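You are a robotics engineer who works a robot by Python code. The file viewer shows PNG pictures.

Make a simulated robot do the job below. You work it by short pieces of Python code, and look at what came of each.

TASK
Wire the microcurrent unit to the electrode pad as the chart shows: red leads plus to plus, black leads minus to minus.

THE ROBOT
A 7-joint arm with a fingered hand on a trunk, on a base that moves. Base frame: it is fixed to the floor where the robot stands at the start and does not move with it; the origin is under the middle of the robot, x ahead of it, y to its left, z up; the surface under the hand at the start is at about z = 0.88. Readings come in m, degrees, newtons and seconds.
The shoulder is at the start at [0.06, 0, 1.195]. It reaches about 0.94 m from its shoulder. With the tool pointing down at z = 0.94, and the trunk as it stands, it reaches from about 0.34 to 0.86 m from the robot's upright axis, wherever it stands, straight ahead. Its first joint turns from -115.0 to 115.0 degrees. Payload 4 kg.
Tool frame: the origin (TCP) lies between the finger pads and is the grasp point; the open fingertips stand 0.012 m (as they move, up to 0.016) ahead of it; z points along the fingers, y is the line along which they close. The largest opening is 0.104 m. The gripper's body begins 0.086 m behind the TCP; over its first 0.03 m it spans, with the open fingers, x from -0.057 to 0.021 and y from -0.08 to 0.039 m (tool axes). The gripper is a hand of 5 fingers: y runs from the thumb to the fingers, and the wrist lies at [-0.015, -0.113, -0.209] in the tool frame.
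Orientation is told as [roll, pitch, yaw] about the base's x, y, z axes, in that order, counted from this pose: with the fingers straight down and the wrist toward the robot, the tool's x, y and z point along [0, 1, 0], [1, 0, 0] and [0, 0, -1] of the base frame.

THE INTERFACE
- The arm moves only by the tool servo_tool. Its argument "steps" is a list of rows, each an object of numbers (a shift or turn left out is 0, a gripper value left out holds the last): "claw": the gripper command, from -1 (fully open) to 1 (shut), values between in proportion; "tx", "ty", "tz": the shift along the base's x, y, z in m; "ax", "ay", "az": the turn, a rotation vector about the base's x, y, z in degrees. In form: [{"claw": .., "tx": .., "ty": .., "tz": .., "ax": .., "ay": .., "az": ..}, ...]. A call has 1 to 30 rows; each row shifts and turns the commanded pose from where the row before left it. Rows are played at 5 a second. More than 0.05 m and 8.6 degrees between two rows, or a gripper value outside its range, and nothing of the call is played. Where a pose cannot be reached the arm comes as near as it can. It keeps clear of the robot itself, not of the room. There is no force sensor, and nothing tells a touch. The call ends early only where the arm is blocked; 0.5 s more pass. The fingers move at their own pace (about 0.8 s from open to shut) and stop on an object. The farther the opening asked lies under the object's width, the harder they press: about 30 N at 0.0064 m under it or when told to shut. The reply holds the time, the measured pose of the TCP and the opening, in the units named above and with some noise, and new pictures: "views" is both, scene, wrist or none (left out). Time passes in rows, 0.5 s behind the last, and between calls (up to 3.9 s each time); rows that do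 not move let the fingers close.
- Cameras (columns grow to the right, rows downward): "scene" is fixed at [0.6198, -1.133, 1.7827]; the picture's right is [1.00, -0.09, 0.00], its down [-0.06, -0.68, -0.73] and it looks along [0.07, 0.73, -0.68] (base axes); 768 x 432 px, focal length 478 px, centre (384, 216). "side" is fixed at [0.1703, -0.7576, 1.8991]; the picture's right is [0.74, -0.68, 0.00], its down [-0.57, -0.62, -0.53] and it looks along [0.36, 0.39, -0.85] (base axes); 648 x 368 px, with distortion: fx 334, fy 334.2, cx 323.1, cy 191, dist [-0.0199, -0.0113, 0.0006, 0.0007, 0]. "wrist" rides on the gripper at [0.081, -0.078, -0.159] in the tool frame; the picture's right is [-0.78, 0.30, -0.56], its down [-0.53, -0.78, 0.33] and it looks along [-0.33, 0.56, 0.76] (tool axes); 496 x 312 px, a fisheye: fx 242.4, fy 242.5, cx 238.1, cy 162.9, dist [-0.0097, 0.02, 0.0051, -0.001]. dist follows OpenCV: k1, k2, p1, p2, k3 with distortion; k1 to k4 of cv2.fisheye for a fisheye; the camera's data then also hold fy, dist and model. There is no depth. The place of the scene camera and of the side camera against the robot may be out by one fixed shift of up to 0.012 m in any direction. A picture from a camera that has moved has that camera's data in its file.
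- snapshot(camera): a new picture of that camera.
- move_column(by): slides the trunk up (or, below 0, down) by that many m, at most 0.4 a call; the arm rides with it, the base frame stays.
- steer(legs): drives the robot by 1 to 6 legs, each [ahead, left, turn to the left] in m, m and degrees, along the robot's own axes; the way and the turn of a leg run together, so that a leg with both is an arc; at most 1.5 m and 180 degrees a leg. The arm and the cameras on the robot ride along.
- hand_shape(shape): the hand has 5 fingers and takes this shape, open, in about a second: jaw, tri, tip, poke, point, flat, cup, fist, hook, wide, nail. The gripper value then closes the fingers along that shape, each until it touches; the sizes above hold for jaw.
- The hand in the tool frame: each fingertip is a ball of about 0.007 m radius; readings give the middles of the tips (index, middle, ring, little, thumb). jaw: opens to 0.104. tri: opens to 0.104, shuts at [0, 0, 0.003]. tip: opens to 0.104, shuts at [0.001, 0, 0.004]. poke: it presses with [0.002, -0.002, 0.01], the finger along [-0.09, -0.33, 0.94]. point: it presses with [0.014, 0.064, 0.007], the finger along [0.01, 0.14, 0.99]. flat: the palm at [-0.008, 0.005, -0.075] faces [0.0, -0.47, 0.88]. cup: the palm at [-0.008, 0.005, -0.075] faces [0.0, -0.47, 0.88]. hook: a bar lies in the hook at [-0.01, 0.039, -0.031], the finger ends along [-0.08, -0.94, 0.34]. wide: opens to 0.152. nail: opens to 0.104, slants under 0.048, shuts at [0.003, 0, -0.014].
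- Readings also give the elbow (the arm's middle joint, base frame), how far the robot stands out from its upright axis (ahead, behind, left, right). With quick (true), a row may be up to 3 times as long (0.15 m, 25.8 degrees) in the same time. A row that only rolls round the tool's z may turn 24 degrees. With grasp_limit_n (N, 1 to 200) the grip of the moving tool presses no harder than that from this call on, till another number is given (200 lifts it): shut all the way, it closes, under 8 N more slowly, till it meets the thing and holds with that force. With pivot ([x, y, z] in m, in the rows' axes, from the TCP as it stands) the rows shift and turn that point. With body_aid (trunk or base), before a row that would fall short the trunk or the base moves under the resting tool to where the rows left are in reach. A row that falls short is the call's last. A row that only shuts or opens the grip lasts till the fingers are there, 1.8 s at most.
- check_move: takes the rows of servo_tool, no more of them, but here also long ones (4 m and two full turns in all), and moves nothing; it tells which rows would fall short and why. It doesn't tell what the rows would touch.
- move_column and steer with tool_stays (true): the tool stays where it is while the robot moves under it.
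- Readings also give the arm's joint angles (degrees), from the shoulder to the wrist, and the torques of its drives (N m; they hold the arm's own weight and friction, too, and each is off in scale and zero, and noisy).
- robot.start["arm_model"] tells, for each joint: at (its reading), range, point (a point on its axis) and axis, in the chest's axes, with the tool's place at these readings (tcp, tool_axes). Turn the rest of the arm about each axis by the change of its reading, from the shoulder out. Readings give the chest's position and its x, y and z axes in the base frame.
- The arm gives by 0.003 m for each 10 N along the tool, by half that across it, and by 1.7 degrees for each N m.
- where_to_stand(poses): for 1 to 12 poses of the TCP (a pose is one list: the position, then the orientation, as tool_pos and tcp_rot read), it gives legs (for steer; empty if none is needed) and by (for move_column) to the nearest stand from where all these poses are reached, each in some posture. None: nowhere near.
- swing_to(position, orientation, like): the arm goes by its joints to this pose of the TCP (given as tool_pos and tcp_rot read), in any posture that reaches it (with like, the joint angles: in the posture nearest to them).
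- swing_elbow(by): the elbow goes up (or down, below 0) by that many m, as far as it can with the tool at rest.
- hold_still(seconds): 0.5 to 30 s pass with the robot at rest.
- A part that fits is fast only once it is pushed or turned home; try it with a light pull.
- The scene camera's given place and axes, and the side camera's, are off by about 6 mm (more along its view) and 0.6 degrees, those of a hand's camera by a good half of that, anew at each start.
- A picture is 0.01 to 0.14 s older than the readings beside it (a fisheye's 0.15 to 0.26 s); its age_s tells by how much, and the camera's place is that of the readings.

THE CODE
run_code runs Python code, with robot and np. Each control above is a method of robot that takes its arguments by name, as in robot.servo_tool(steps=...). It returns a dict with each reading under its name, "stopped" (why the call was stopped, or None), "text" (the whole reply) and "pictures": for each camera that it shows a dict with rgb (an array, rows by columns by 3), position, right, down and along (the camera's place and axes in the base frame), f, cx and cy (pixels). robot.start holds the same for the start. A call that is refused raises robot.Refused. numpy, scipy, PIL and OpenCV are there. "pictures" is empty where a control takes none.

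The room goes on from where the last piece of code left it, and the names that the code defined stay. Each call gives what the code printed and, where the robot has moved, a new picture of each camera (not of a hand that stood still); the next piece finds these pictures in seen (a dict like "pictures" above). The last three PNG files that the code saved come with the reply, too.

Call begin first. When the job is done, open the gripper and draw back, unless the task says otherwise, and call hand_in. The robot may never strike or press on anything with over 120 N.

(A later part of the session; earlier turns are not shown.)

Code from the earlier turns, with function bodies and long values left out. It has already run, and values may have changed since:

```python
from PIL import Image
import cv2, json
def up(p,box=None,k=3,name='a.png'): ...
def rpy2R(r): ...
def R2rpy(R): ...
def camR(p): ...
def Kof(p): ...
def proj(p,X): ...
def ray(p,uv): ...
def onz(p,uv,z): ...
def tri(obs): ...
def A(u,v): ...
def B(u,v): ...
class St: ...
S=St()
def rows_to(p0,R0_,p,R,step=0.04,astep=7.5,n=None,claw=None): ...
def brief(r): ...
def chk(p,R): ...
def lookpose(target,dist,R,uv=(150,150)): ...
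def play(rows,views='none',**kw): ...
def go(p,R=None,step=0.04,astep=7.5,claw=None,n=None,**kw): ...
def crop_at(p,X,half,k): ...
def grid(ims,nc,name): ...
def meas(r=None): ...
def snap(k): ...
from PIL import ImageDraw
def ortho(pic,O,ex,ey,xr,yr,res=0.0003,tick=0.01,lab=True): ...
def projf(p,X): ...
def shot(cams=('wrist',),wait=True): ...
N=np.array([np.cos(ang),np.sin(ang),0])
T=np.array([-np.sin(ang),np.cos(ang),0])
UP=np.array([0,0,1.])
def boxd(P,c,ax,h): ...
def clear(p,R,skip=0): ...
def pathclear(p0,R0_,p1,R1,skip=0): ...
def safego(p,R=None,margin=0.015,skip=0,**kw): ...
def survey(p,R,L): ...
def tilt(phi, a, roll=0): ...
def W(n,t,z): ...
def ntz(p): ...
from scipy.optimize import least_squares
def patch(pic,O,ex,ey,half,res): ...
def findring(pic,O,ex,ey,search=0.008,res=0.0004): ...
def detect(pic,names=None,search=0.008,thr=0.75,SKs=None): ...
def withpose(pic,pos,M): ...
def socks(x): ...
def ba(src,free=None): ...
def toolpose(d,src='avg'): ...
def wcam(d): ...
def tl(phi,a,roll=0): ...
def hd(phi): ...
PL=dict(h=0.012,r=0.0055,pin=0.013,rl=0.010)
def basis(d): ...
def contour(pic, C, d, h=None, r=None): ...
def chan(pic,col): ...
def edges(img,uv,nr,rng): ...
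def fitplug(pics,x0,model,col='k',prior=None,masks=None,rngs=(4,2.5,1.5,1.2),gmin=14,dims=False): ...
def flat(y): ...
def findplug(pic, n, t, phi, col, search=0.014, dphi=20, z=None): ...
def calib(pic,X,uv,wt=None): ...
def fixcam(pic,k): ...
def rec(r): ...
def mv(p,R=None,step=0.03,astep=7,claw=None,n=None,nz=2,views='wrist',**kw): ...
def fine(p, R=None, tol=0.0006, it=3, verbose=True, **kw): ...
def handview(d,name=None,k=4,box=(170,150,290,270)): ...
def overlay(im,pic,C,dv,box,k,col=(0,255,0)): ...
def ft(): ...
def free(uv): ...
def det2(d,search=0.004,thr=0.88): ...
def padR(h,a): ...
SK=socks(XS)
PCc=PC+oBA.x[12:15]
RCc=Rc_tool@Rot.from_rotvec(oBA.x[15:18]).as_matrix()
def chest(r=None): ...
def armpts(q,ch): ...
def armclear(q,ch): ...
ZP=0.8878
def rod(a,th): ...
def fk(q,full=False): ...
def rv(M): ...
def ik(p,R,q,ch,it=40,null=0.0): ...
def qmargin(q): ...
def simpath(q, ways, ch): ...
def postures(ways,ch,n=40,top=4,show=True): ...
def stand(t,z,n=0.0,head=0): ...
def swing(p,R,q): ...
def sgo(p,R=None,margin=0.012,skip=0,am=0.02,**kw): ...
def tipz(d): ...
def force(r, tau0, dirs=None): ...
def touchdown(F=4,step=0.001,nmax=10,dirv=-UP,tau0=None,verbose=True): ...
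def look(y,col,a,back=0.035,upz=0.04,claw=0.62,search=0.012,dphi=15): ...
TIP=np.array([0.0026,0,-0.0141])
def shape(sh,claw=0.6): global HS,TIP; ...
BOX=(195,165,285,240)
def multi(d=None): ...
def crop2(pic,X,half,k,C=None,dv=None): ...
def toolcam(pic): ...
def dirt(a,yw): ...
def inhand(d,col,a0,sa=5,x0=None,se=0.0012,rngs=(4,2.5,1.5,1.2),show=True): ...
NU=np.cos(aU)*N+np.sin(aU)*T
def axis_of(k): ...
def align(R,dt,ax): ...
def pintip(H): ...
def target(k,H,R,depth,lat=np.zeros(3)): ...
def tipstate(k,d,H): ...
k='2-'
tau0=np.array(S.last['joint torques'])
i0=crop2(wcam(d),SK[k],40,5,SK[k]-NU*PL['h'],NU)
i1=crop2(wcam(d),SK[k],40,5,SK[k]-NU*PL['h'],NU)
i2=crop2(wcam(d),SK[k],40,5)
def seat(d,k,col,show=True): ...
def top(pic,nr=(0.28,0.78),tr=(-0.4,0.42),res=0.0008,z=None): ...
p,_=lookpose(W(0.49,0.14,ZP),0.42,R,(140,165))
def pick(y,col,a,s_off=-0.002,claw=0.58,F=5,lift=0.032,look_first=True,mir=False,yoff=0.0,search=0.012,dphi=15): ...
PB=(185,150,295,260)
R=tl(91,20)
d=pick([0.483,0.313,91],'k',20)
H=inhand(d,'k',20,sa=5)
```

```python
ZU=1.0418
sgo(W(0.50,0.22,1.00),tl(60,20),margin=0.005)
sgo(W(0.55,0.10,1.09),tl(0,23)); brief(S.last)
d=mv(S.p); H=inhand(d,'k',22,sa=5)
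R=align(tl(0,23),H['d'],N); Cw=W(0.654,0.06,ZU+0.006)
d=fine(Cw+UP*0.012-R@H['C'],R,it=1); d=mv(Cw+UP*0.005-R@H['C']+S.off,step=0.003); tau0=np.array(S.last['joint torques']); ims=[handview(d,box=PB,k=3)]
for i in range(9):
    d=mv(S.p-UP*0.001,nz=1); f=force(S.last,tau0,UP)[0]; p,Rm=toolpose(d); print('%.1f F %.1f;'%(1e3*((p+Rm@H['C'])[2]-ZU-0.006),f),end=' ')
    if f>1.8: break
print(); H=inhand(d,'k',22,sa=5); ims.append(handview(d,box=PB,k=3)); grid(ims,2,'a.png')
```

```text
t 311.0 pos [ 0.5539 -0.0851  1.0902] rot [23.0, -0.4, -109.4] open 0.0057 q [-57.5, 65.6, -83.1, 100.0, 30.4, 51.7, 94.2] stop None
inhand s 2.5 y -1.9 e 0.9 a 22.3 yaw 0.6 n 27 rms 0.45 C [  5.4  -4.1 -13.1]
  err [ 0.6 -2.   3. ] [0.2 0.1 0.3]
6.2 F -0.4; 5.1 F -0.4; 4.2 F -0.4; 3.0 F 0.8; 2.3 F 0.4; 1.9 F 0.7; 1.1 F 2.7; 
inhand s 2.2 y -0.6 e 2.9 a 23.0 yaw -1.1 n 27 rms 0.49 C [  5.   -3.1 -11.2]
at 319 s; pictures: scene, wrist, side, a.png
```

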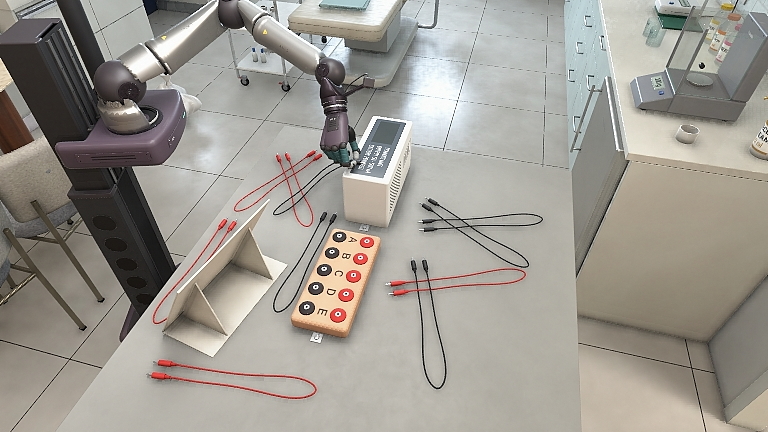

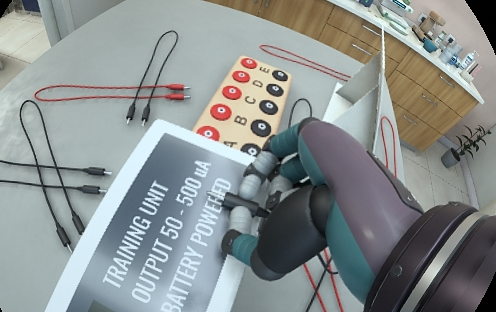

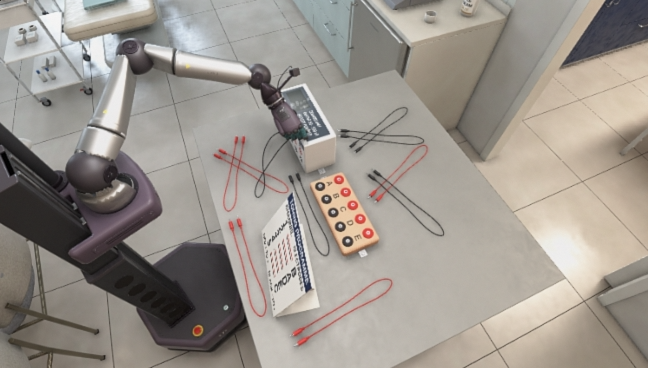

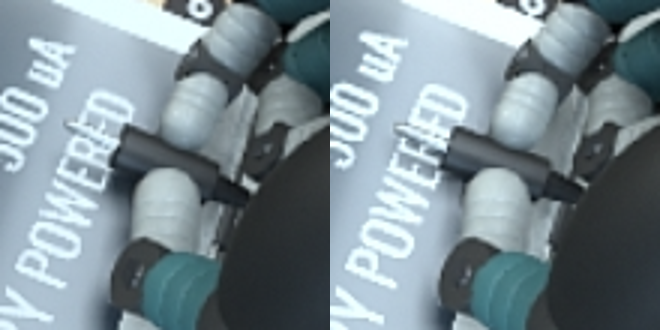

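```python
p,Rm=toolpose(d); GP=p+Rm@TIP; print(ntz(GP))
mv(S.p+UP*0.016,step=0.006,views='none',nz=0)
R=tl(0,55); d=fine(GP+UP*0.014-R@TIP,R,it=2,astep=6); brief(S.last)
d=mv(S.p-UP*0.002); tau0=np.array(S.last['joint torques']); ims=[handview(d,box=PB,k=3)]
for i in range(12):
    d=mv(S.p-UP*0.0014,nz=1); f=force(S.last,tau0,UP)[0]; p,Rm=toolpose(d); z=(p+Rm@TIP-GP)[2]; print('%.1f F %.1f;'%(1e3*z,f),end=' ')
    if i%3==2: ims.append(handview(d,box=PB,k=3))
    if f>4 or z<-0.0015: break
print(ft()); ims.append(handview(d,box=PB,k=3)); grid(ims,3,'a.png')
```

```text
[0.6515 0.055  1.0488]
  err [-0.8  2.8 -2.6] [0.  0.2 0.3]
  err [0.5 0.5 1.4] [0.1 0.1 0.1]
t 324.0 pos [ 0.6429 -0.165   1.0515] rot [55.1, 0.0, -109.5] open 0.0044 q [-48.7, 82.4, -77.7, 100.1, 47.1, 17.8, 108.9] stop None
12.6 F 0.2; 10.3 F -0.1; 8.8 F 0.5; 7.8 F 0.4; 6.1 F 1.9; 4.8 F 1.7; 3.3 F 2.1; 2.2 F 5.0; open 0.0053 idx [0.0039, 0.0085, -0.0138] thb [0.0027, -0.0134, -0.0146]
at 330 s; pictures: scene, wrist, side, a.png
```

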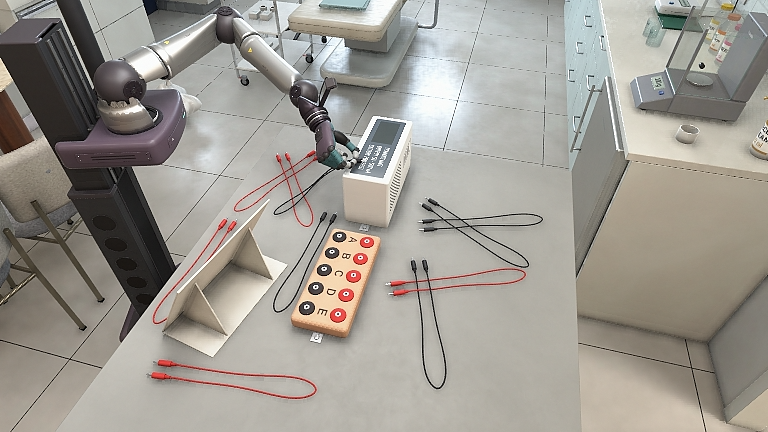

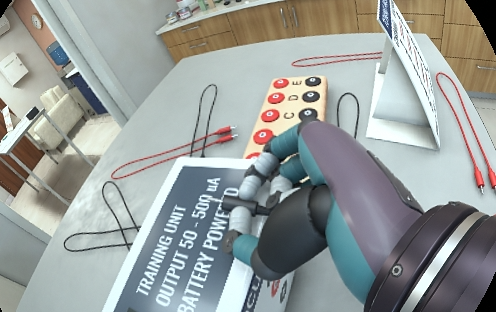

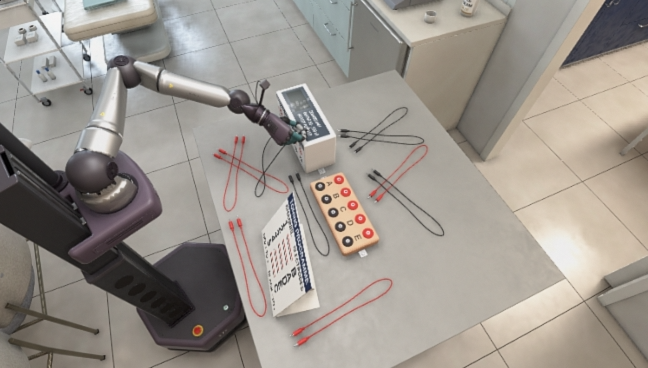

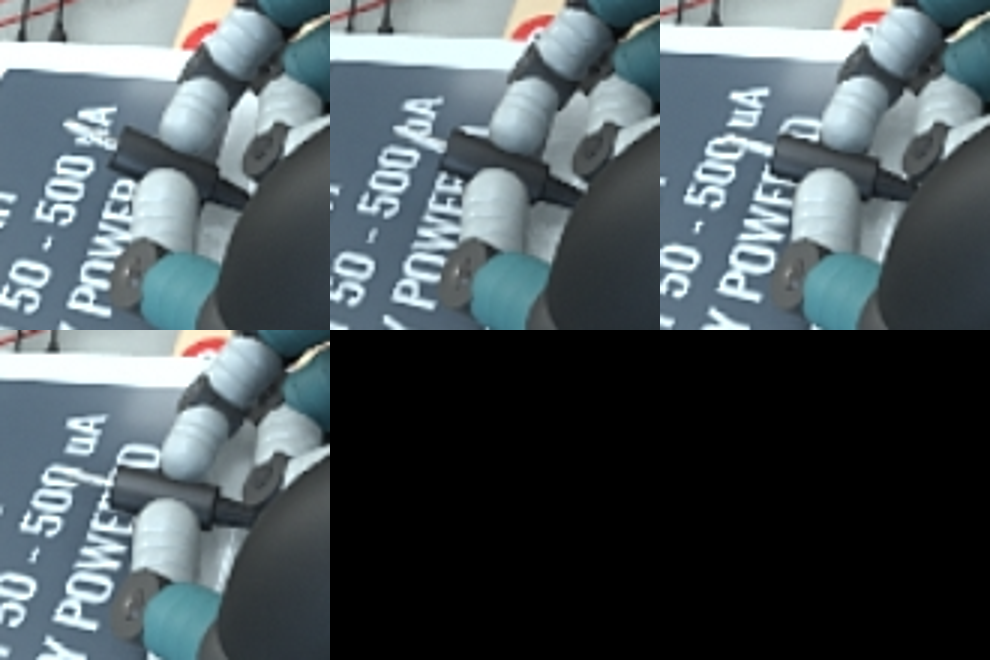

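```python
play([dict(claw=1.0)]*3,grasp_limit_n=12); d=mv(S.p+UP*0.02,step=0.005); print(ft()); i0=handview(d,box=BOX,k=5)
play([dict(claw=1.0)]*3,grasp_limit_n=20)
sgo(W(0.57,0.03,1.07)-S.R@TIP,margin=0.004); d=mv(S.p); print(ft())
for a0 in (35,42,49,56,63): H=inhand(d,'k',a0,sa=0.5)
H=inhand(d,'k',50,sa=10); d=multi(d); p,Rm=toolpose(d)
grid([crop2(H['cam'],H['C'],32,7,H['C'],H['d']),crop2(d['scene'],p+Rm@H['C'],19,12,p+Rm@H['C'],Rm@H['d']),i0],3,'a.png')
```

```text
open 0.0030 idx [0.0054, 0.0078, -0.0124] thb [0.002, -0.0124, -0.0145]
open 0.0000 idx [0.0041, 0.0021, -0.014] thb [0.0003, -0.0069, -0.0149]
inhand s 7.5 y 3.0 e 12.0 a 34.9 yaw -6.9 n 21 rms 0.59 C [ 1.5  0.9 -0.4]
inhand s -3.5 y 2.3 e 6.8 a 41.7 yaw -12.2 n 15 rms 0.70 C [ -5.    0.2 -11.7]
inhand s 4.2 y 0.9 e 5.0 a 49.1 yaw 3.4 n 19 rms 0.67 C [ 1.2 -1.2 -8. ]
inhand s 6.0 y -1.6 e -0.1 a 56.0 yaw 4.7 n 21 rms 0.63 C [ 5.7 -3.7 -9.5]
inhand s -8.1 y -0.7 e -1.2 a 63.0 yaw -17.7 n 18 rms 0.69 C [ -0.4  -2.8 -22.3]
inhand s 6.2 y -1.6 e 0.5 a 55.7 yaw 4.8 n 22 rms 0.77 C [ 5.8 -3.7 -9.4]
at 337 s; pictures: scene, wrist, side, a.png
```

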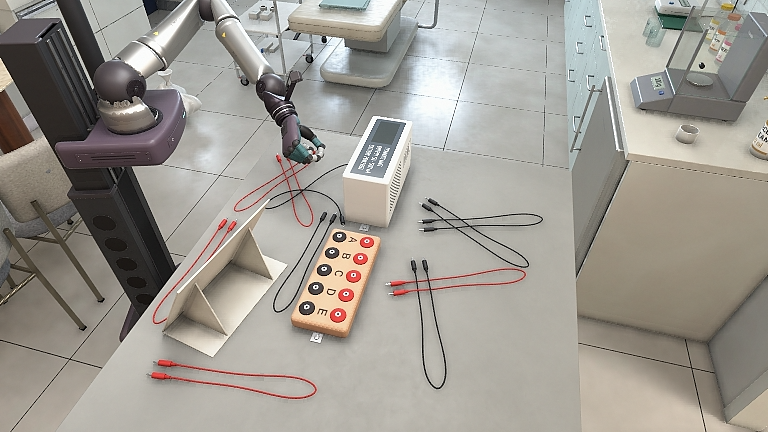

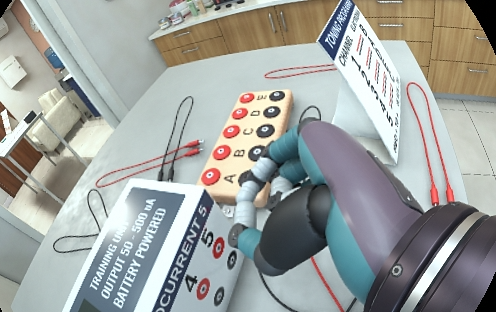

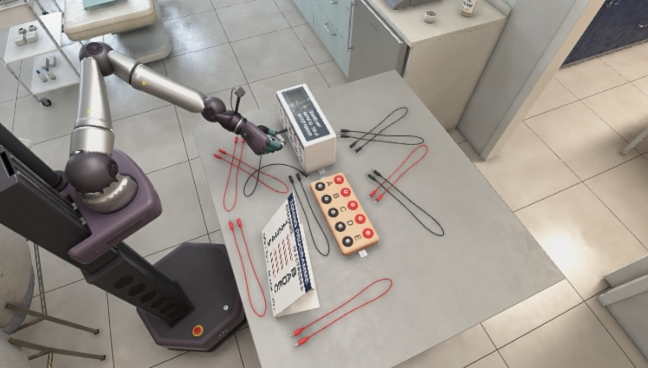

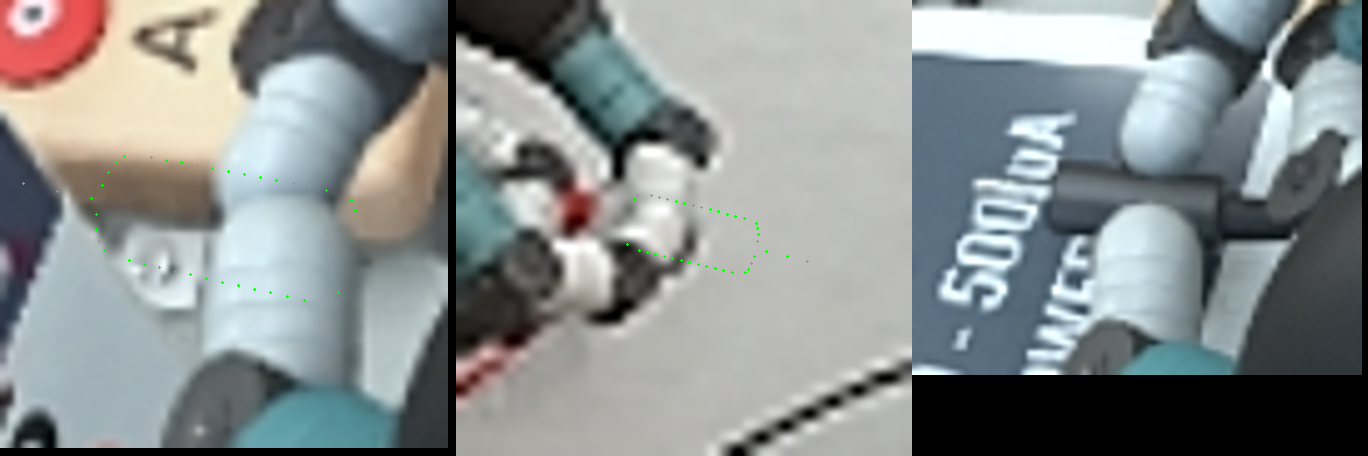

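```python
play([dict(claw=0.58)],grasp_limit_n=200)
def overview(n,t,dist=0.36,phi=45,a=0,nr=None,tr=None,res=0.0006,uv=(140,165)):
    R=tl(phi,a); p,_=lookpose(W(n,t,ZP),dist,R,uv); sgo(p,R); d=mv(S.p)
    return top(wcam(d),nr or (n-0.16,n+0.16),tr or (t-0.2,t+0.2),res)
sgo(S.p+UP*0.05)
overview(0.55,0.03,0.36,phi=30,res=0.0005).save('a.png'); brief(S.last)
```

```text
t 344.7 pos [ 0.4396 -0.106   1.0601] rot [-0.1, -0.1, -79.1] open 0.0213 q [-59.8, 45.4, -76.8, 119.9, 15.6, 34.5, 60.8] stop None
at 345 s; pictures: scene, wrist, side, a.png
```

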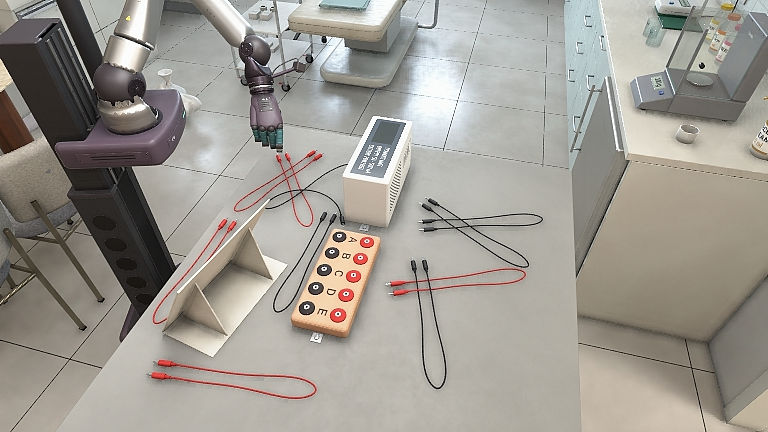

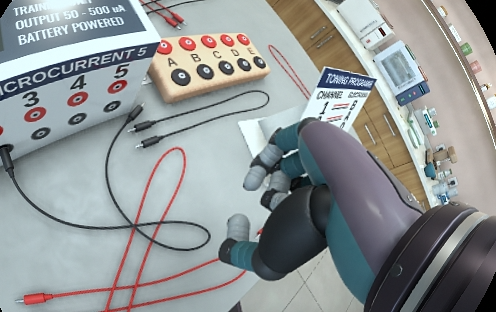

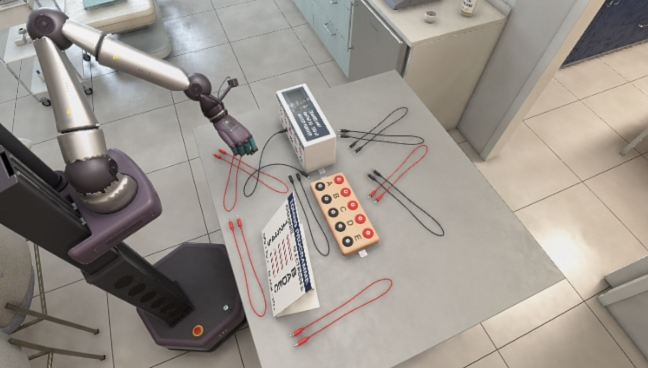

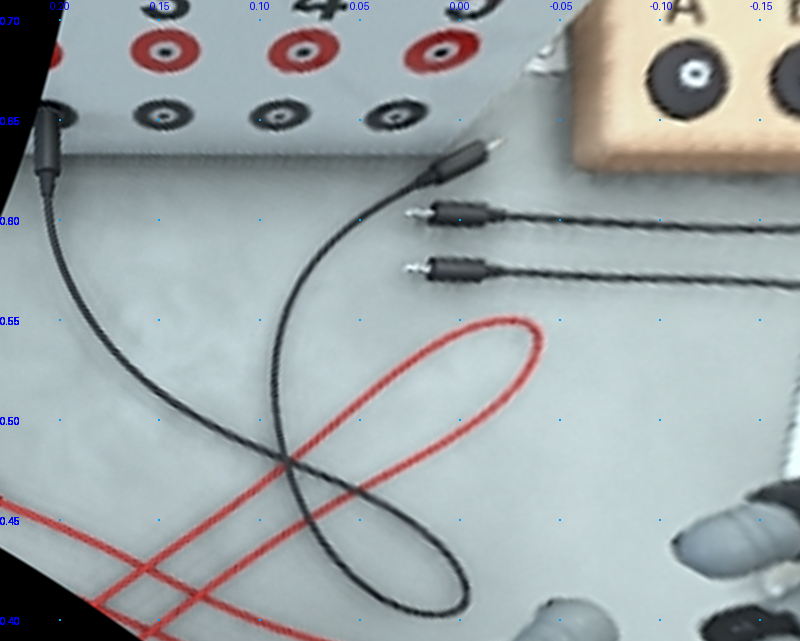

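```python
def down(G,R,Fmax=2.5,zmin=-0.0003,verbose=True,Fmin=1.0):
    # G: tool position with the tips' centres at plug-axis height
    d=fine(G+UP*0.016,R,it=1,verbose=False); d=mv(G+S.off+UP*0.007,step=0.004)
    e=G+UP*0.007-toolpose(d)[0]; S.off=S.off+e*0.8; d=mv(G+S.off+UP*0.004,nz=1); tau0=np.array(S.last['joint torques']); lg=[]
    for i in range(12):
        z=tipz(d); d=mv(S.p-UP*(0.0015 if z>0.003 else 0.0008),nz=1); f=force(S.last,tau0,UP)[0]; z=tipz(d); lg.append('%.1f/%.1f'%(z*1e3,f))
        if f>Fmax or z<zmin or (f>Fmin and z<0.0009): break
    if verbose: print('down z/F',' '.join(lg),'err',(ntz(toolpose(d)[0]-G)*1e3).round(1))
    return d
R=tl(-12,15); G=W(0.545,0.088,ZP)-R@(TIP+[0,-0.0012,0])
sgo(G+UP*0.04,R,claw=0.7); d=down(G,R); i0=handview(d,box=PB,k=3)
play([dict(claw=1)],grasp_limit_n=5); d=mv(S.p); print(ft()); i1=handview(d,box=PB,k=3)
d=mv(S.p+hd(135)*0.03+UP*0.002,step=0.008); print(ft()); i2=handview(d,box=PB,k=3)
grid([i0,i1,i2],3,'a.png')
```

```text
down z/F 2.1/0.1 1.1/-0.0 0.5/0.4 0.4/0.0 0.6/0.9 0.5/3.8 err [-0.7  1.3  0.5]
open 0.0024 idx [0.0037, 0.0059, -0.0154] thb [0.0031, -0.0097, -0.0155]
open 0.0000 idx [0.0037, 0.0051, -0.0145] thb [0.0029, -0.0098, -0.0147]
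at 357 s; pictures: scene, wrist, side, a.png
```

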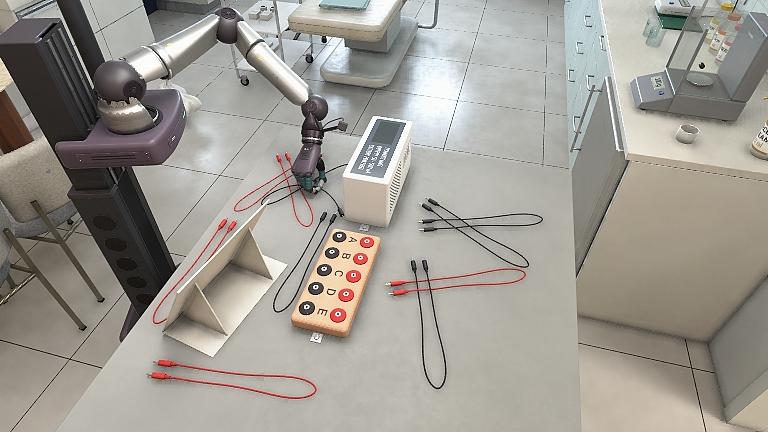

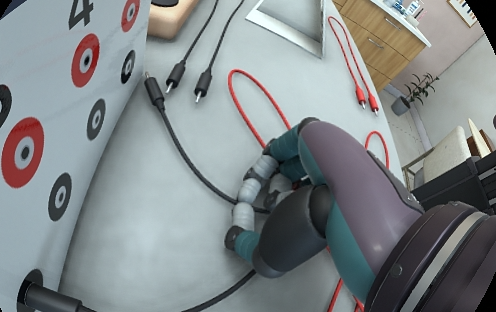

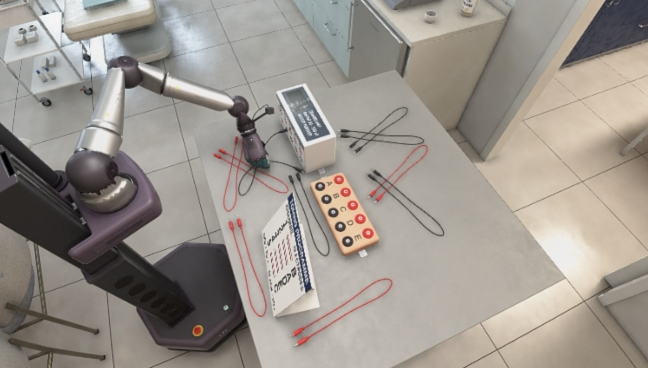

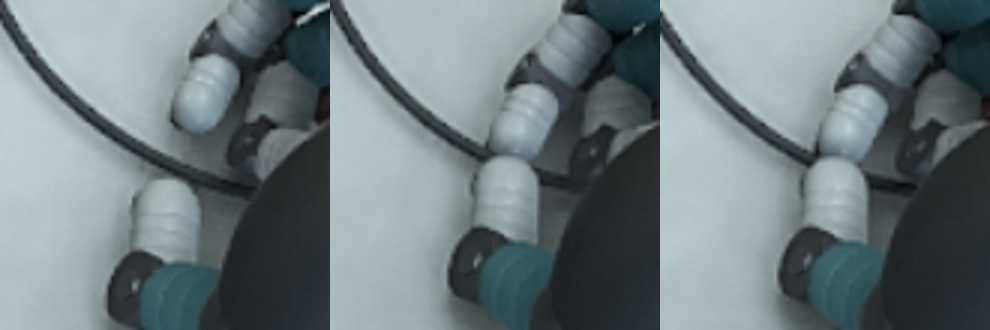

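```python
d=mv(S.p+hd(150)*0.075+UP*0.010,step=0.008); i0=Image.fromarray(d['wrist']['rgb'])
d=mv(S.p-UP*0.005); play([dict(claw=0.6)],grasp_limit_n=200); mv(S.p+UP*0.06,step=0.012,views='none')
overview(0.53,0.08,0.33,phi=30,res=0.0005).save('a.png')
```

```text
at 366 s; pictures: scene, wrist, side, a.png
```

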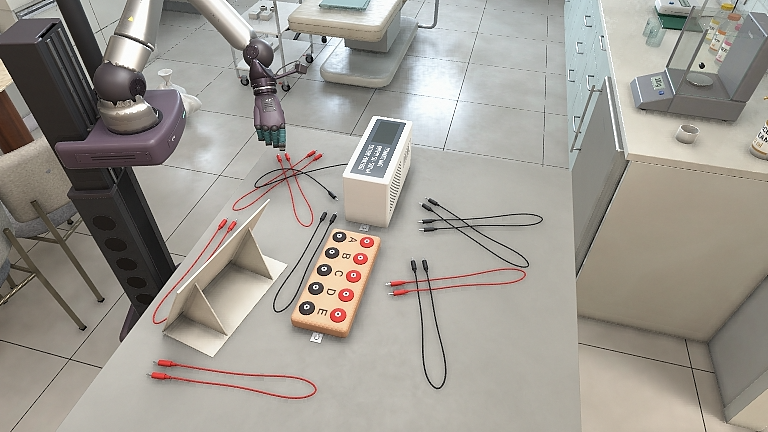

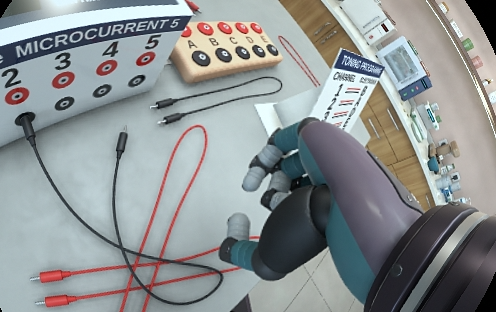

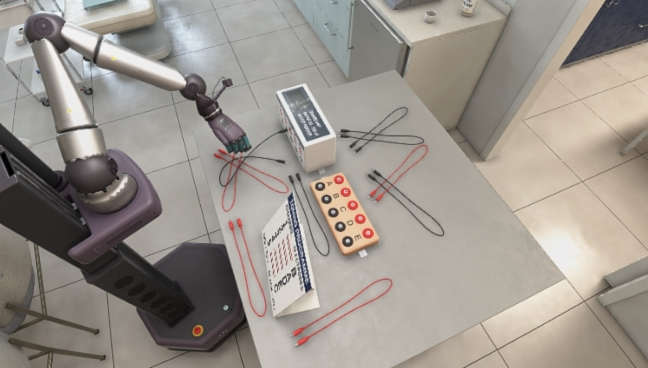

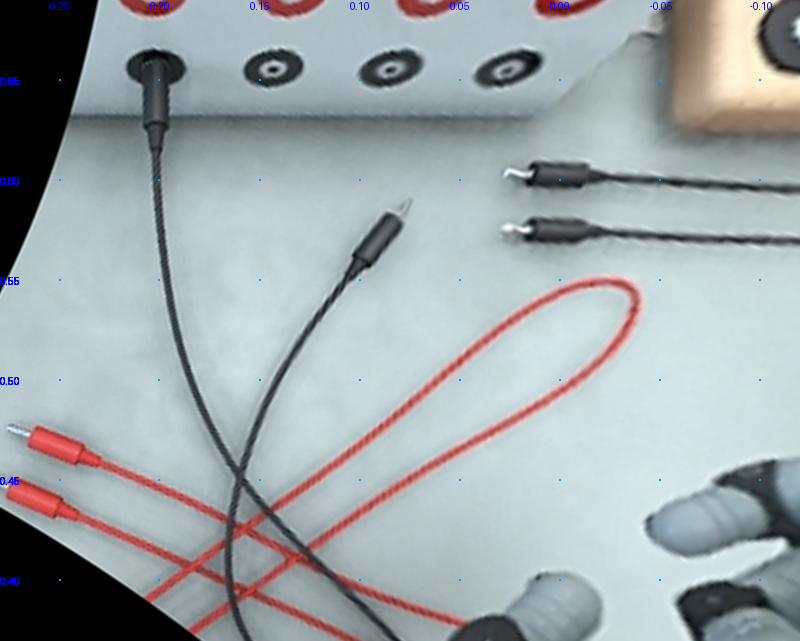

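```python
def tm(phi,a): return tl(phi+180,-a)
def gp(X,R): return (np.array(X)-R@TIP,R)
Cw=W(0.571,0.091,ZP)
for a in (45,50):
  R=tm(-38,a); print(a,clear(*gp(Cw,R),skip=2))
  for h in (120,100,0):
    Rp=tl(h,90-a); print(' h',h,clear(*gp(SK['A-']+UP*0.013,Rp),skip=2))
    ways=[gp(Cw+UP*0.05,R),gp(Cw,R),gp(Cw+UP*0.1,R),gp(W(0.58,0.0,1.08),tl(142 if h else 70,20 if h else 0)),gp(SK['A-']+UP*0.12,Rp),gp(SK['A-']+UP*0.013,Rp)]
    postures(ways,chest(),n=24,top=2)
print(S.last['joint angles'])
```

```text
45 {'table': 0.0, 'unit': 0.035, 'pad': 0.139, 'chart': 0.206, 'chartback': 0.237}
 h 120 {'table': 0.037, 'unit': 0.069, 'pad': -0.004, 'chart': 0.052, 'chartback': 0.071}
  36 [ 31.  52.  24. 117.   9. -43. -84.] [ 58.  85.  33.  39.  21.  74. -54.] margin 33 clear -0.020 err 0.0000 elbow 0.21
  35 [  50.   64.   47.  117.   17.  -47. -112.] [ 48.  82.   5.  39.  51.  79. -62.] margin 32 clear -0.012 err 0.0002 elbow 0.15
 h 100 {'table': 0.037, 'unit': 0.081, 'pad': -0.004, 'chart': 0.006, 'chartback': 0.023}
  35 [-19.  56. -33. 117. -11. -43. -24.] [  42.   72.  -11.   63. -102.  -66.  111.] margin 33 clear -0.026 err 0.0002 elbow 0.20
  35 [ 33.  53.  26. 117.  10. -43. -87.] [ 65.  76.  32.  63.  33.  48. -55.] margin 33 clear -0.031 err 0.0000 elbow 0.21
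 h 0 {'table': 0.037, 'unit': 0.034, 'pad': 0.006, 'chart': 0.092, 'chartback': 0.105}
  47 [ -2.  50. -14. 117.  -4. -41. -45.] [ -8.  66. -36.  97.  73. -18.  49.] margin 33 clear 0.087 err 0.0001 elbow 0.23
  47 [ 26.  51.  18. 117.   7. -42. -78.] [  7.  60. -15.  97.  70. -32.  38.] margin 33 clear 0.087 err 0.0002 elbow 0.22
50 {'table': -0.001, 'unit': 0.038, 'pad': 0.139, 'chart': 0.213, 'chartback': 0.245}
 h 120 {'table': 0.042, 'unit': 0.068, 'pad': 0.001, 'chart': 0.047, 'chartback': 0.071}
  37 [ 28.  53.  22. 118.  10. -49. -86.] [ 59.  82.  34.  45.  19.  68. -56.] margin 32 clear -0.010 err 0.0000 elbow 0.21
  36 [-26.  61. -39. 118.  -5. -47. -23.] [  39.   80.  -18.   45. -109.  -81.  110.] margin 29 clear -0.000 err 0.0002 elbow 0.17
 h 100 {'table': 0.042, 'unit': 0.08, 'pad': 0.001, 'chart': -0.004, 'chartback': 0.032}
  35 [-20.  57. -31. 118.  -3. -47. -32.] [  43.   69.   -6.   66. -106.  -60.  109.] margin 32 clear -0.026 err 0.0001 elbow 0.19
  34 [ 17.  51.  10. 118.   7. -48. -74.] [ 71.  80.  48.  66.   8.  41. -43.] margin 32 clear -0.035 err 0.0002 elbow 0.22
 h 0 {'table': 0.042, 'unit': 0.034, 'pad': 0.009, 'chart': 0.093, 'chartback': 0.106}
  46 [ 22.  52.  15. 118.   8. -48. -78.] [  3.  60. -21.  95.  83. -25.  25.] margin 32 clear 0.078 err 0.0001 elbow 0.22
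  46 [-13.  54. -23. 118.  -0. -47. -41.] [-23.  81. -61.  95.  79.   8.  59.] margin 32 clear 0.078 err 0.0001 elbow 0.21
[-63.9, 48.7, -73.0, 120.2, 16.8, 35.1, 67.9]
at 366 s; pictures: none, as the robot has not moved
```

```python
def pick(y,col,a,s_off=-0.0025,claw=0.58,F=5,lift=0.032,look_first=True,mir=False,yoff=0.0,search=0.012,dphi=15):
    mk=(lambda ph: tl(ph,a)) if not mir else (lambda ph: tm(ph,a))
    if look_first:
        R=mk(y[2]); sgo(W(y[0],y[1],ZP)-hd(y[2])*(0.03 if not mir else 0.0)+UP*0.03-R@TIP,R,claw=claw,margin=0.004,grasp_limit_n=200); d=mv(S.p)
        y,sc,nn,e=findplug(wcam(d),*y,col,search=search,dphi=dphi); print('plug',y.round(4),sc,nn,e)
        if sc<0.6: crop2(wcam(d),W(y[0],y[1],ZP),50,6,W(y[0],y[1],ZP),hd(y[2])).save('a.png'); raise RuntimeError('plug unsure')
    R=mk(y[2]); dv=hd(y[2]); C=W(y[0],y[1],ZP); G=C+dv*s_off-R@(TIP+[0,-0.0012+yoff,0])
    c=clear(G,R,skip=2); c.pop('table')
    if min(c.values())<0.004: raise RuntimeError('pick too near %s'%c)
    d=down(G,R); i0=handview(d,box=PB,k=3)
    play([dict(claw=1)],grasp_limit_n=F); d=mv(S.p); i1=handview(d,box=PB,k=3); print(ft(),'z %.1f'%(1e3*tipz(d))); S.dG=d
    ims=[i0,i1]
    if lift:
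        d=mv(S.p+UP*lift,step=0.008); ims.append(handview(d,box=PB,k=3)); print(ft())
    S.ims=ims; grid(ims,len(ims),'a.png'); S.y=y
    return d
d=S.d; y,sc,nn,e=findplug(wcam(d),0.571,0.091,-38,'k'); print(y,sc,nn,e)
sgo(W(0.47,0.12,1.2)); R=tm(y[2],50)
swing(W(0.55,0.10,1.2),R,[-5,30,-15,118,0,-47,-50])
sgo(W(0.55,0.11,1.0)); sgo(W(y[0],y[1],ZP+0.04)-R@TIP,R,margin=0.004)
d=pick(y,'k',50,mir=True,look_first=False,lift=0.015)
```

```text
[  0.5698   0.0915 -39.1598] 0.91 36 0.12
t 371.5 pos [ 0.5512 -0.0873  1.1985] rot [-50.1, 0.0, 31.6] open 0.0191 q [-50.5, 7.9, -57.5, 120.0, 42.4, -3.8, -96.2] stop None
down z/F 2.7/-0.2 1.4/0.0 0.4/1.2 err [0.2 1.2 0.4]
open 0.0071 idx [0.0042, 0.0092, -0.0132] thb [0.0033, -0.0135, -0.0149] z 0.4
open 0.0072 idx [0.0047, 0.0104, -0.0132] thb [0.0033, -0.0135, -0.0149]
at 383 s; pictures: scene, wrist, side, a.png
```

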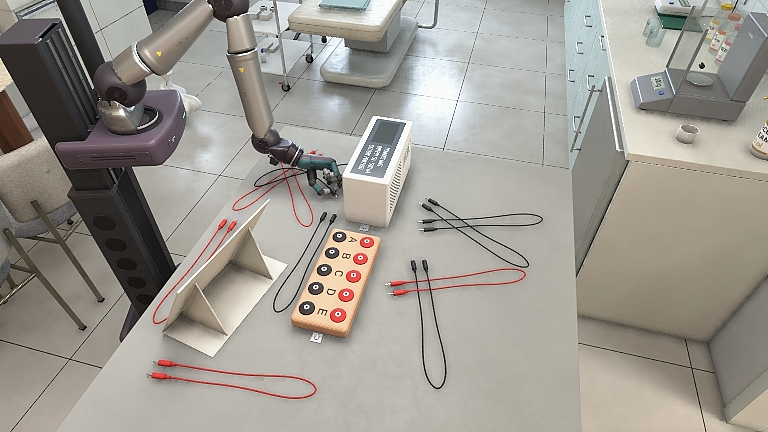

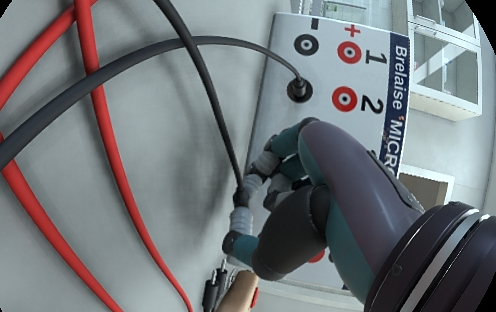

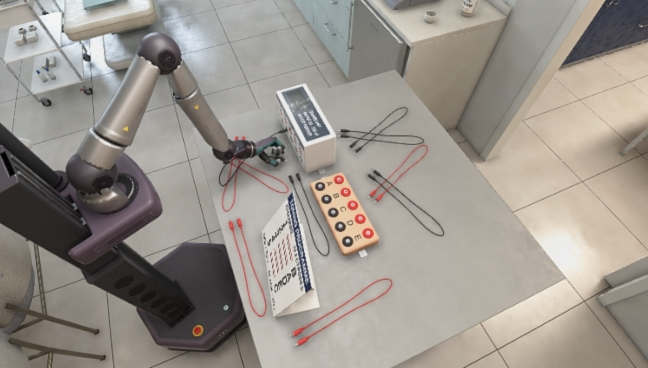

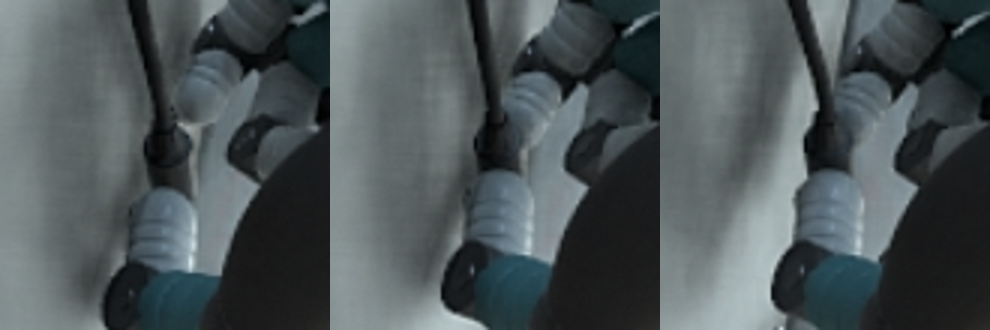

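```python
def firm(Fs=(10,15,20)):
    for F in Fs:
        play([dict(claw=1.0)]*3,grasp_limit_n=F); print(F,ft())
firm(); d=mv(S.p); d0=d; i0=handview(d,box=BOX,k=5)
sgo(*gp(W(0.55,0.08,0.99),S.R),margin=0.0); 
sgo(*gp(W(0.56,0.02,1.04),tl(100,-10))); brief(S.last)
sgo(*gp(W(0.60,-0.05,1.04),tl(40,25))); brief(S.last)
sgo(*gp(SK['A-']+UP*0.07,tl(0,40))); brief(S.last); d=mv(S.p); print(ft()); d=multi(d)
p,Rm=toolpose(d); Cg=p+Rm@(TIP+[0,-0.002,0])-UP*0.0025
grid([i0,crop2(wcam(d),Cg,32,7,Cg,-UP),crop2(d['scene'],Cg,19,12,Cg,-UP),crop2(d['side'],Cg,14,16,Cg,-UP)],2,'a.png')
```

```text
10 open 0.0056 idx [0.0047, 0.0088, -0.0132] thb [0.0033, -0.0135, -0.0149]
15 open 0.0055 idx [0.0047, 0.0088, -0.0132] thb [0.0033, -0.0135, -0.0149]
20 open 0.0047 idx [0.0031, 0.008, -0.0129] thb [0.0033, -0.0135, -0.0149]
t 389.8 pos [ 0.5347 -0.1726  1.0266] rot [-10.1, -0.2, -9.1] open 0.0047 q [17.2, 27.9, -3.5, 112.3, 8.6, 1.5, -22.4] stop None
t 393.2 pos [ 0.5524 -0.243   1.0252] rot [25.0, 0.1, -69.4] open 0.0047 q [17.1, 32.8, -10.7, 111.1, 42.8, -7.8, 9.4] stop None
t 395.2 pos [ 0.5925 -0.303   0.9789] rot [40.1, 0.0, -109.3] open 0.0047 q [5.8, 50.6, -17.2, 98.1, 88.2, -28.0, 13.7] stop None
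open 0.0047 idx [0.0029, 0.008, -0.0124] thb [0.0033, -0.0135, -0.0149]
at 396 s; pictures: scene, wrist, side, a.png
```

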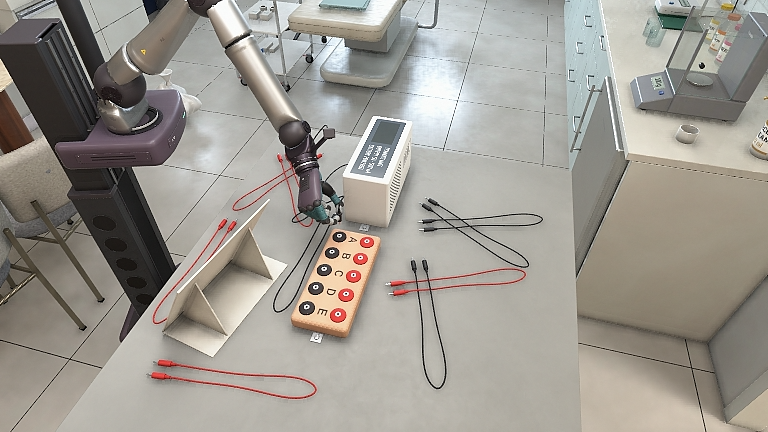

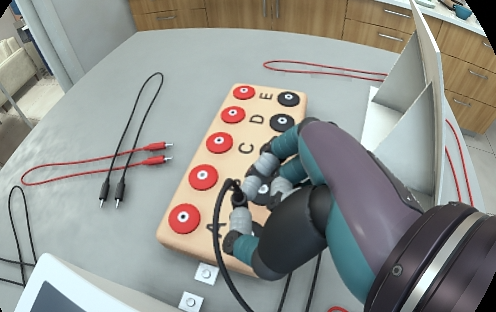

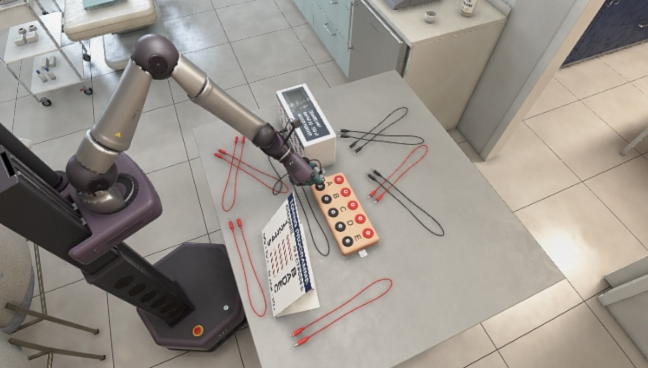

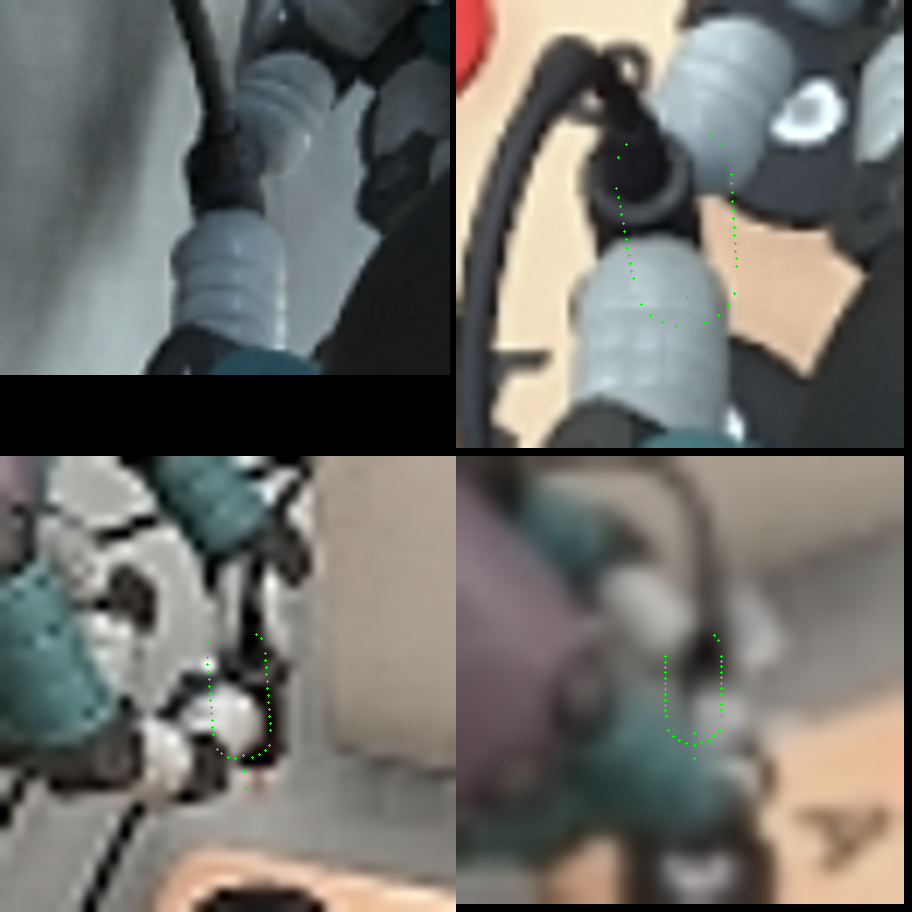

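```python
def big(pic,box,k,gain=1.0,gamma=1.0):
    a=pic['rgb'][box[1]:box[3],box[0]:box[2]].astype(np.float32)/255
    a=cv2.resize(a,None,fx=k,fy=k,interpolation=cv2.INTER_CUBIC); return Image.fromarray((np.clip(np.clip(a,0,1)**gamma*gain,0,1)*255).astype(np.uint8))
def wire(im,pic,C,dv,box,k,col=(0,255,0)):
    dr=ImageDraw.Draw(im); a,b=basis(dv); th=np.linspace(0,2*np.pi,28)[:,None]; U=np.cos(th)*a+np.sin(th)*b; h=PL['h']
    P=np.r_[C-h*dv+U*PL['r'],C+h*dv+U*PL['r'],C-h*dv+U[::2]*0.0036,C-(h+0.010)*dv+U[::2]*0.0024,[C+dv*(h+0.013)]]
    for u,v in (np.r_[projf(pic,P),contour(pic,C,dv)[2][:24]]-np.array(box[:2])+0.5)*k-0.5: dr.ellipse([u-1,v-1,u+1,v+1],fill=col)
    return im
def tipsdraw(im,pic,d,box,k):
    dr=ImageDraw.Draw(im)
    for f in np.array(d['r']['fingertips'])[[0,4]]:
        u,v=(proj(pic,f)[0]-np.array(box[:2])+0.5)*k-0.5; r=0.007*242.4/np.linalg.norm(f-PCc)*k; dr.ellipse([u-r,v-r,u+r,v+r],outline=(255,0,255))
    return im
EB=(218,172,266,224); ims=[]
for dd in (S.dG,d):
    H=inhand(dd,'k',130,sa=3,se=0.003,x0=[0.002,0,-0.002,130,0])
    ims.append(tipsdraw(wire(big(dd['wrist'],EB,12,1.3,0.7),H['cam'],H['C'],H['d'],EB,12),H['cam'],dd,EB,12))
    p,Rm=toolpose(dd); print(ntz(p+Rm@H['C']),ntz(Rm@H['d']))
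grid(ims,2,'a.png')
```

```text
inhand s 8.7 y 3.3 e -3.4 a 125.9 yaw 2.9 n 23 rms 0.46 C [ 0.8  1.4 -5.2]
[0.5756 0.0918 0.8839] [ 0.8057 -0.5882 -0.07  ]
inhand s 3.9 y 0.2 e -3.0 a 129.7 yaw 1.6 n 20 rms 0.20 C [ 2.9 -2.3 -8.7]
[ 0.6559 -0.0874  0.9885] [ 0.0078 -0.0295 -0.9995]
at 396 s; pictures: a.png
```

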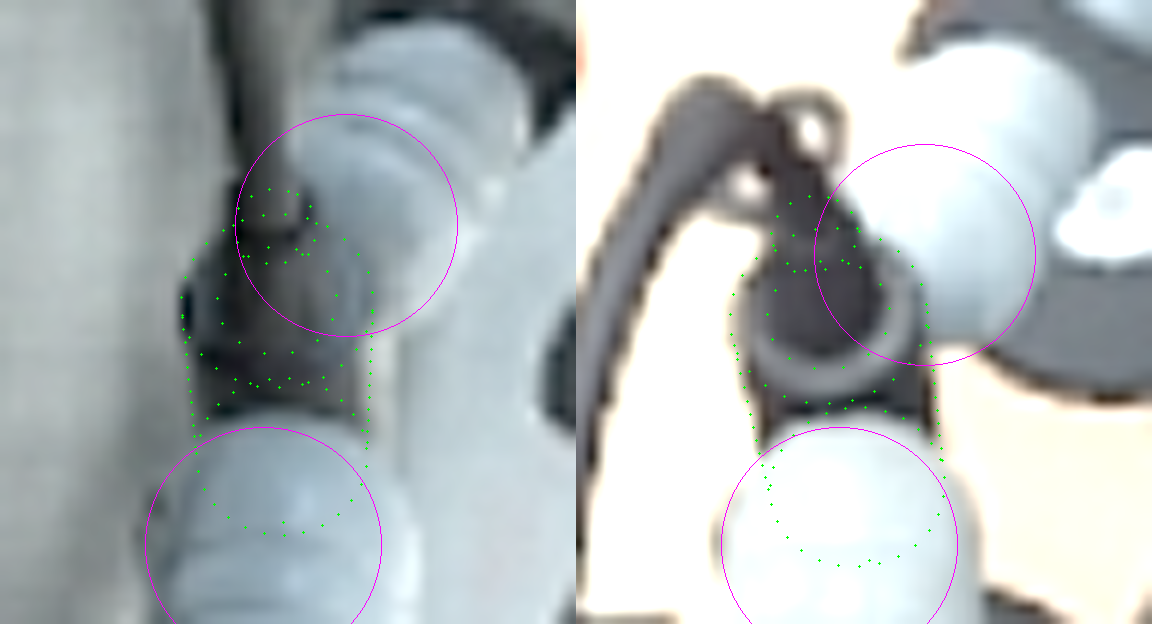

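```python
c=toolcam(d['wrist']); f=np.array(d['r']['fingertips']); mid=(f[0]+f[4])/2
def px(u,v): return np.array([(u-576+.5)/12+218-.5,(v+.5)/12+172-.5])
def r_(x):
    C=x[:3]; dv=dirt(x[3],x[4]); a=proj(c,C-dv*PL['h'])[0]; b=proj(c,C)[0]; t=(b-a)/np.linalg.norm(b-a)
    return np.r_[(a-px(832,313))/0.3,(t[0]-0.125)/0.03,(x[3]-130)/4,x[4]/1.5,((C-mid)@dv-0.0025)/0.001,(C-mid)[1]/0.001]
o=least_squares(r_,[0.003,-0.002,-0.011,130,0],x_scale='jac'); print(o.x,o.fun.round(1)); H=dict(C=o.x[:3],d=dirt(o.x[3],o.x[4]),x=None)
PL['pin']=0.013
def locate(d,verbose=True):
    # tool pose refined by the sockets in view
    p,R=toolpose(d); o=det2(d,search=0.003); ks=[k for k in o if k not in DONE]
    if len(ks)<2: return p,R
    def mk(x): return p+x[:3],cv2.Rodrigues(x[3:].copy())[0]@R
    def res(x):
        pp,RR=mk(x); cc=withpose(d['wrist'],pp+RR@PCc,RR@RCc)
        return np.r_[((proj(cc,[SK[k] for k in ks])-np.array([o[k][0] for k in ks]))/0.12).ravel(),x[:3]/S.sp,x[3:]/S.sr]
    q=least_squares(res,np.zeros(6),loss='soft_l1',x_scale=0.001)
    if verbose: print('  locate',len(ks),(ntz(q.x[:3])*1e3).round(1),np.degrees(q.x[3:]).round(2),'rms %.2f'%(0.12*np.sqrt(np.mean(q.fun[:-6]**2))))
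    return mk(q.x)
DONE={'2-'}; S.sp=0.0007; S.sr=0.0015
k='A-'; R=align(tl(0,40),H['d'],-UP); print(clear(target(k,H,R,0.016),R,skip=2))
d=fine(target(k,H,R,-0.007),R,step=0.01); locate(d); print(tipstate(k,d,H))
d=mv(target(k,H,R,-0.004)+S.off); tau0=np.array(S.last['joint torques']); ims=[]
for dep in (-0.002,0.0,0.0015,0.003,0.0045,0.006):
    d=mv(target(k,H,R,dep)+S.off); F=ntz(force(S.last,tau0))
    print(dep,tipstate(k,d,H).round(1),F.round(1)); ims.append(big(d['wrist'],EB,5))
    if F[2]>3.5: break
grid(ims,6,'a.png')
```

```text
[  0.0034  -0.0031  -0.01   129.3029   0.1093] [ 0.  -0.1  0.  -0.2  0.1  0.2 -0.3]
{'table': 0.042, 'unit': 0.038, 'pad': 0.008, 'chart': 0.089, 'chartback': 0.103}
  err [-0.4 -0.5  0.2] [0.  0.2 0.2]
  err [ 1.6 -0.9  0. ] [0.  0.2 0.2]
  err [ 0.2  0.5 -0.7] [0.  0.2 0.1]
  locate 7 [ 0.4 -0.5  0.4] [ 0.03 -0.01 -0.05] rms 0.03
[-0.0772  0.5433  6.0662]
-0.002 [0.5 1.  1.3] [-0.7  0.2  0.4]
0.0 [0.6 0.9 0.1] [ 0.1 -0.5  1.6]
0.0015 [ 0.8  0.8 -1.5] [ 0.5  1.2 -0.6]
0.003 [ 1.1 -0.1 -2.5] [-0.7 -0.4  3. ]
0.0045 [ 1.7 -0.1 -2.9] [-1.5 -0.1  4.3]
at 405 s; pictures: scene, wrist, side, a.png
```

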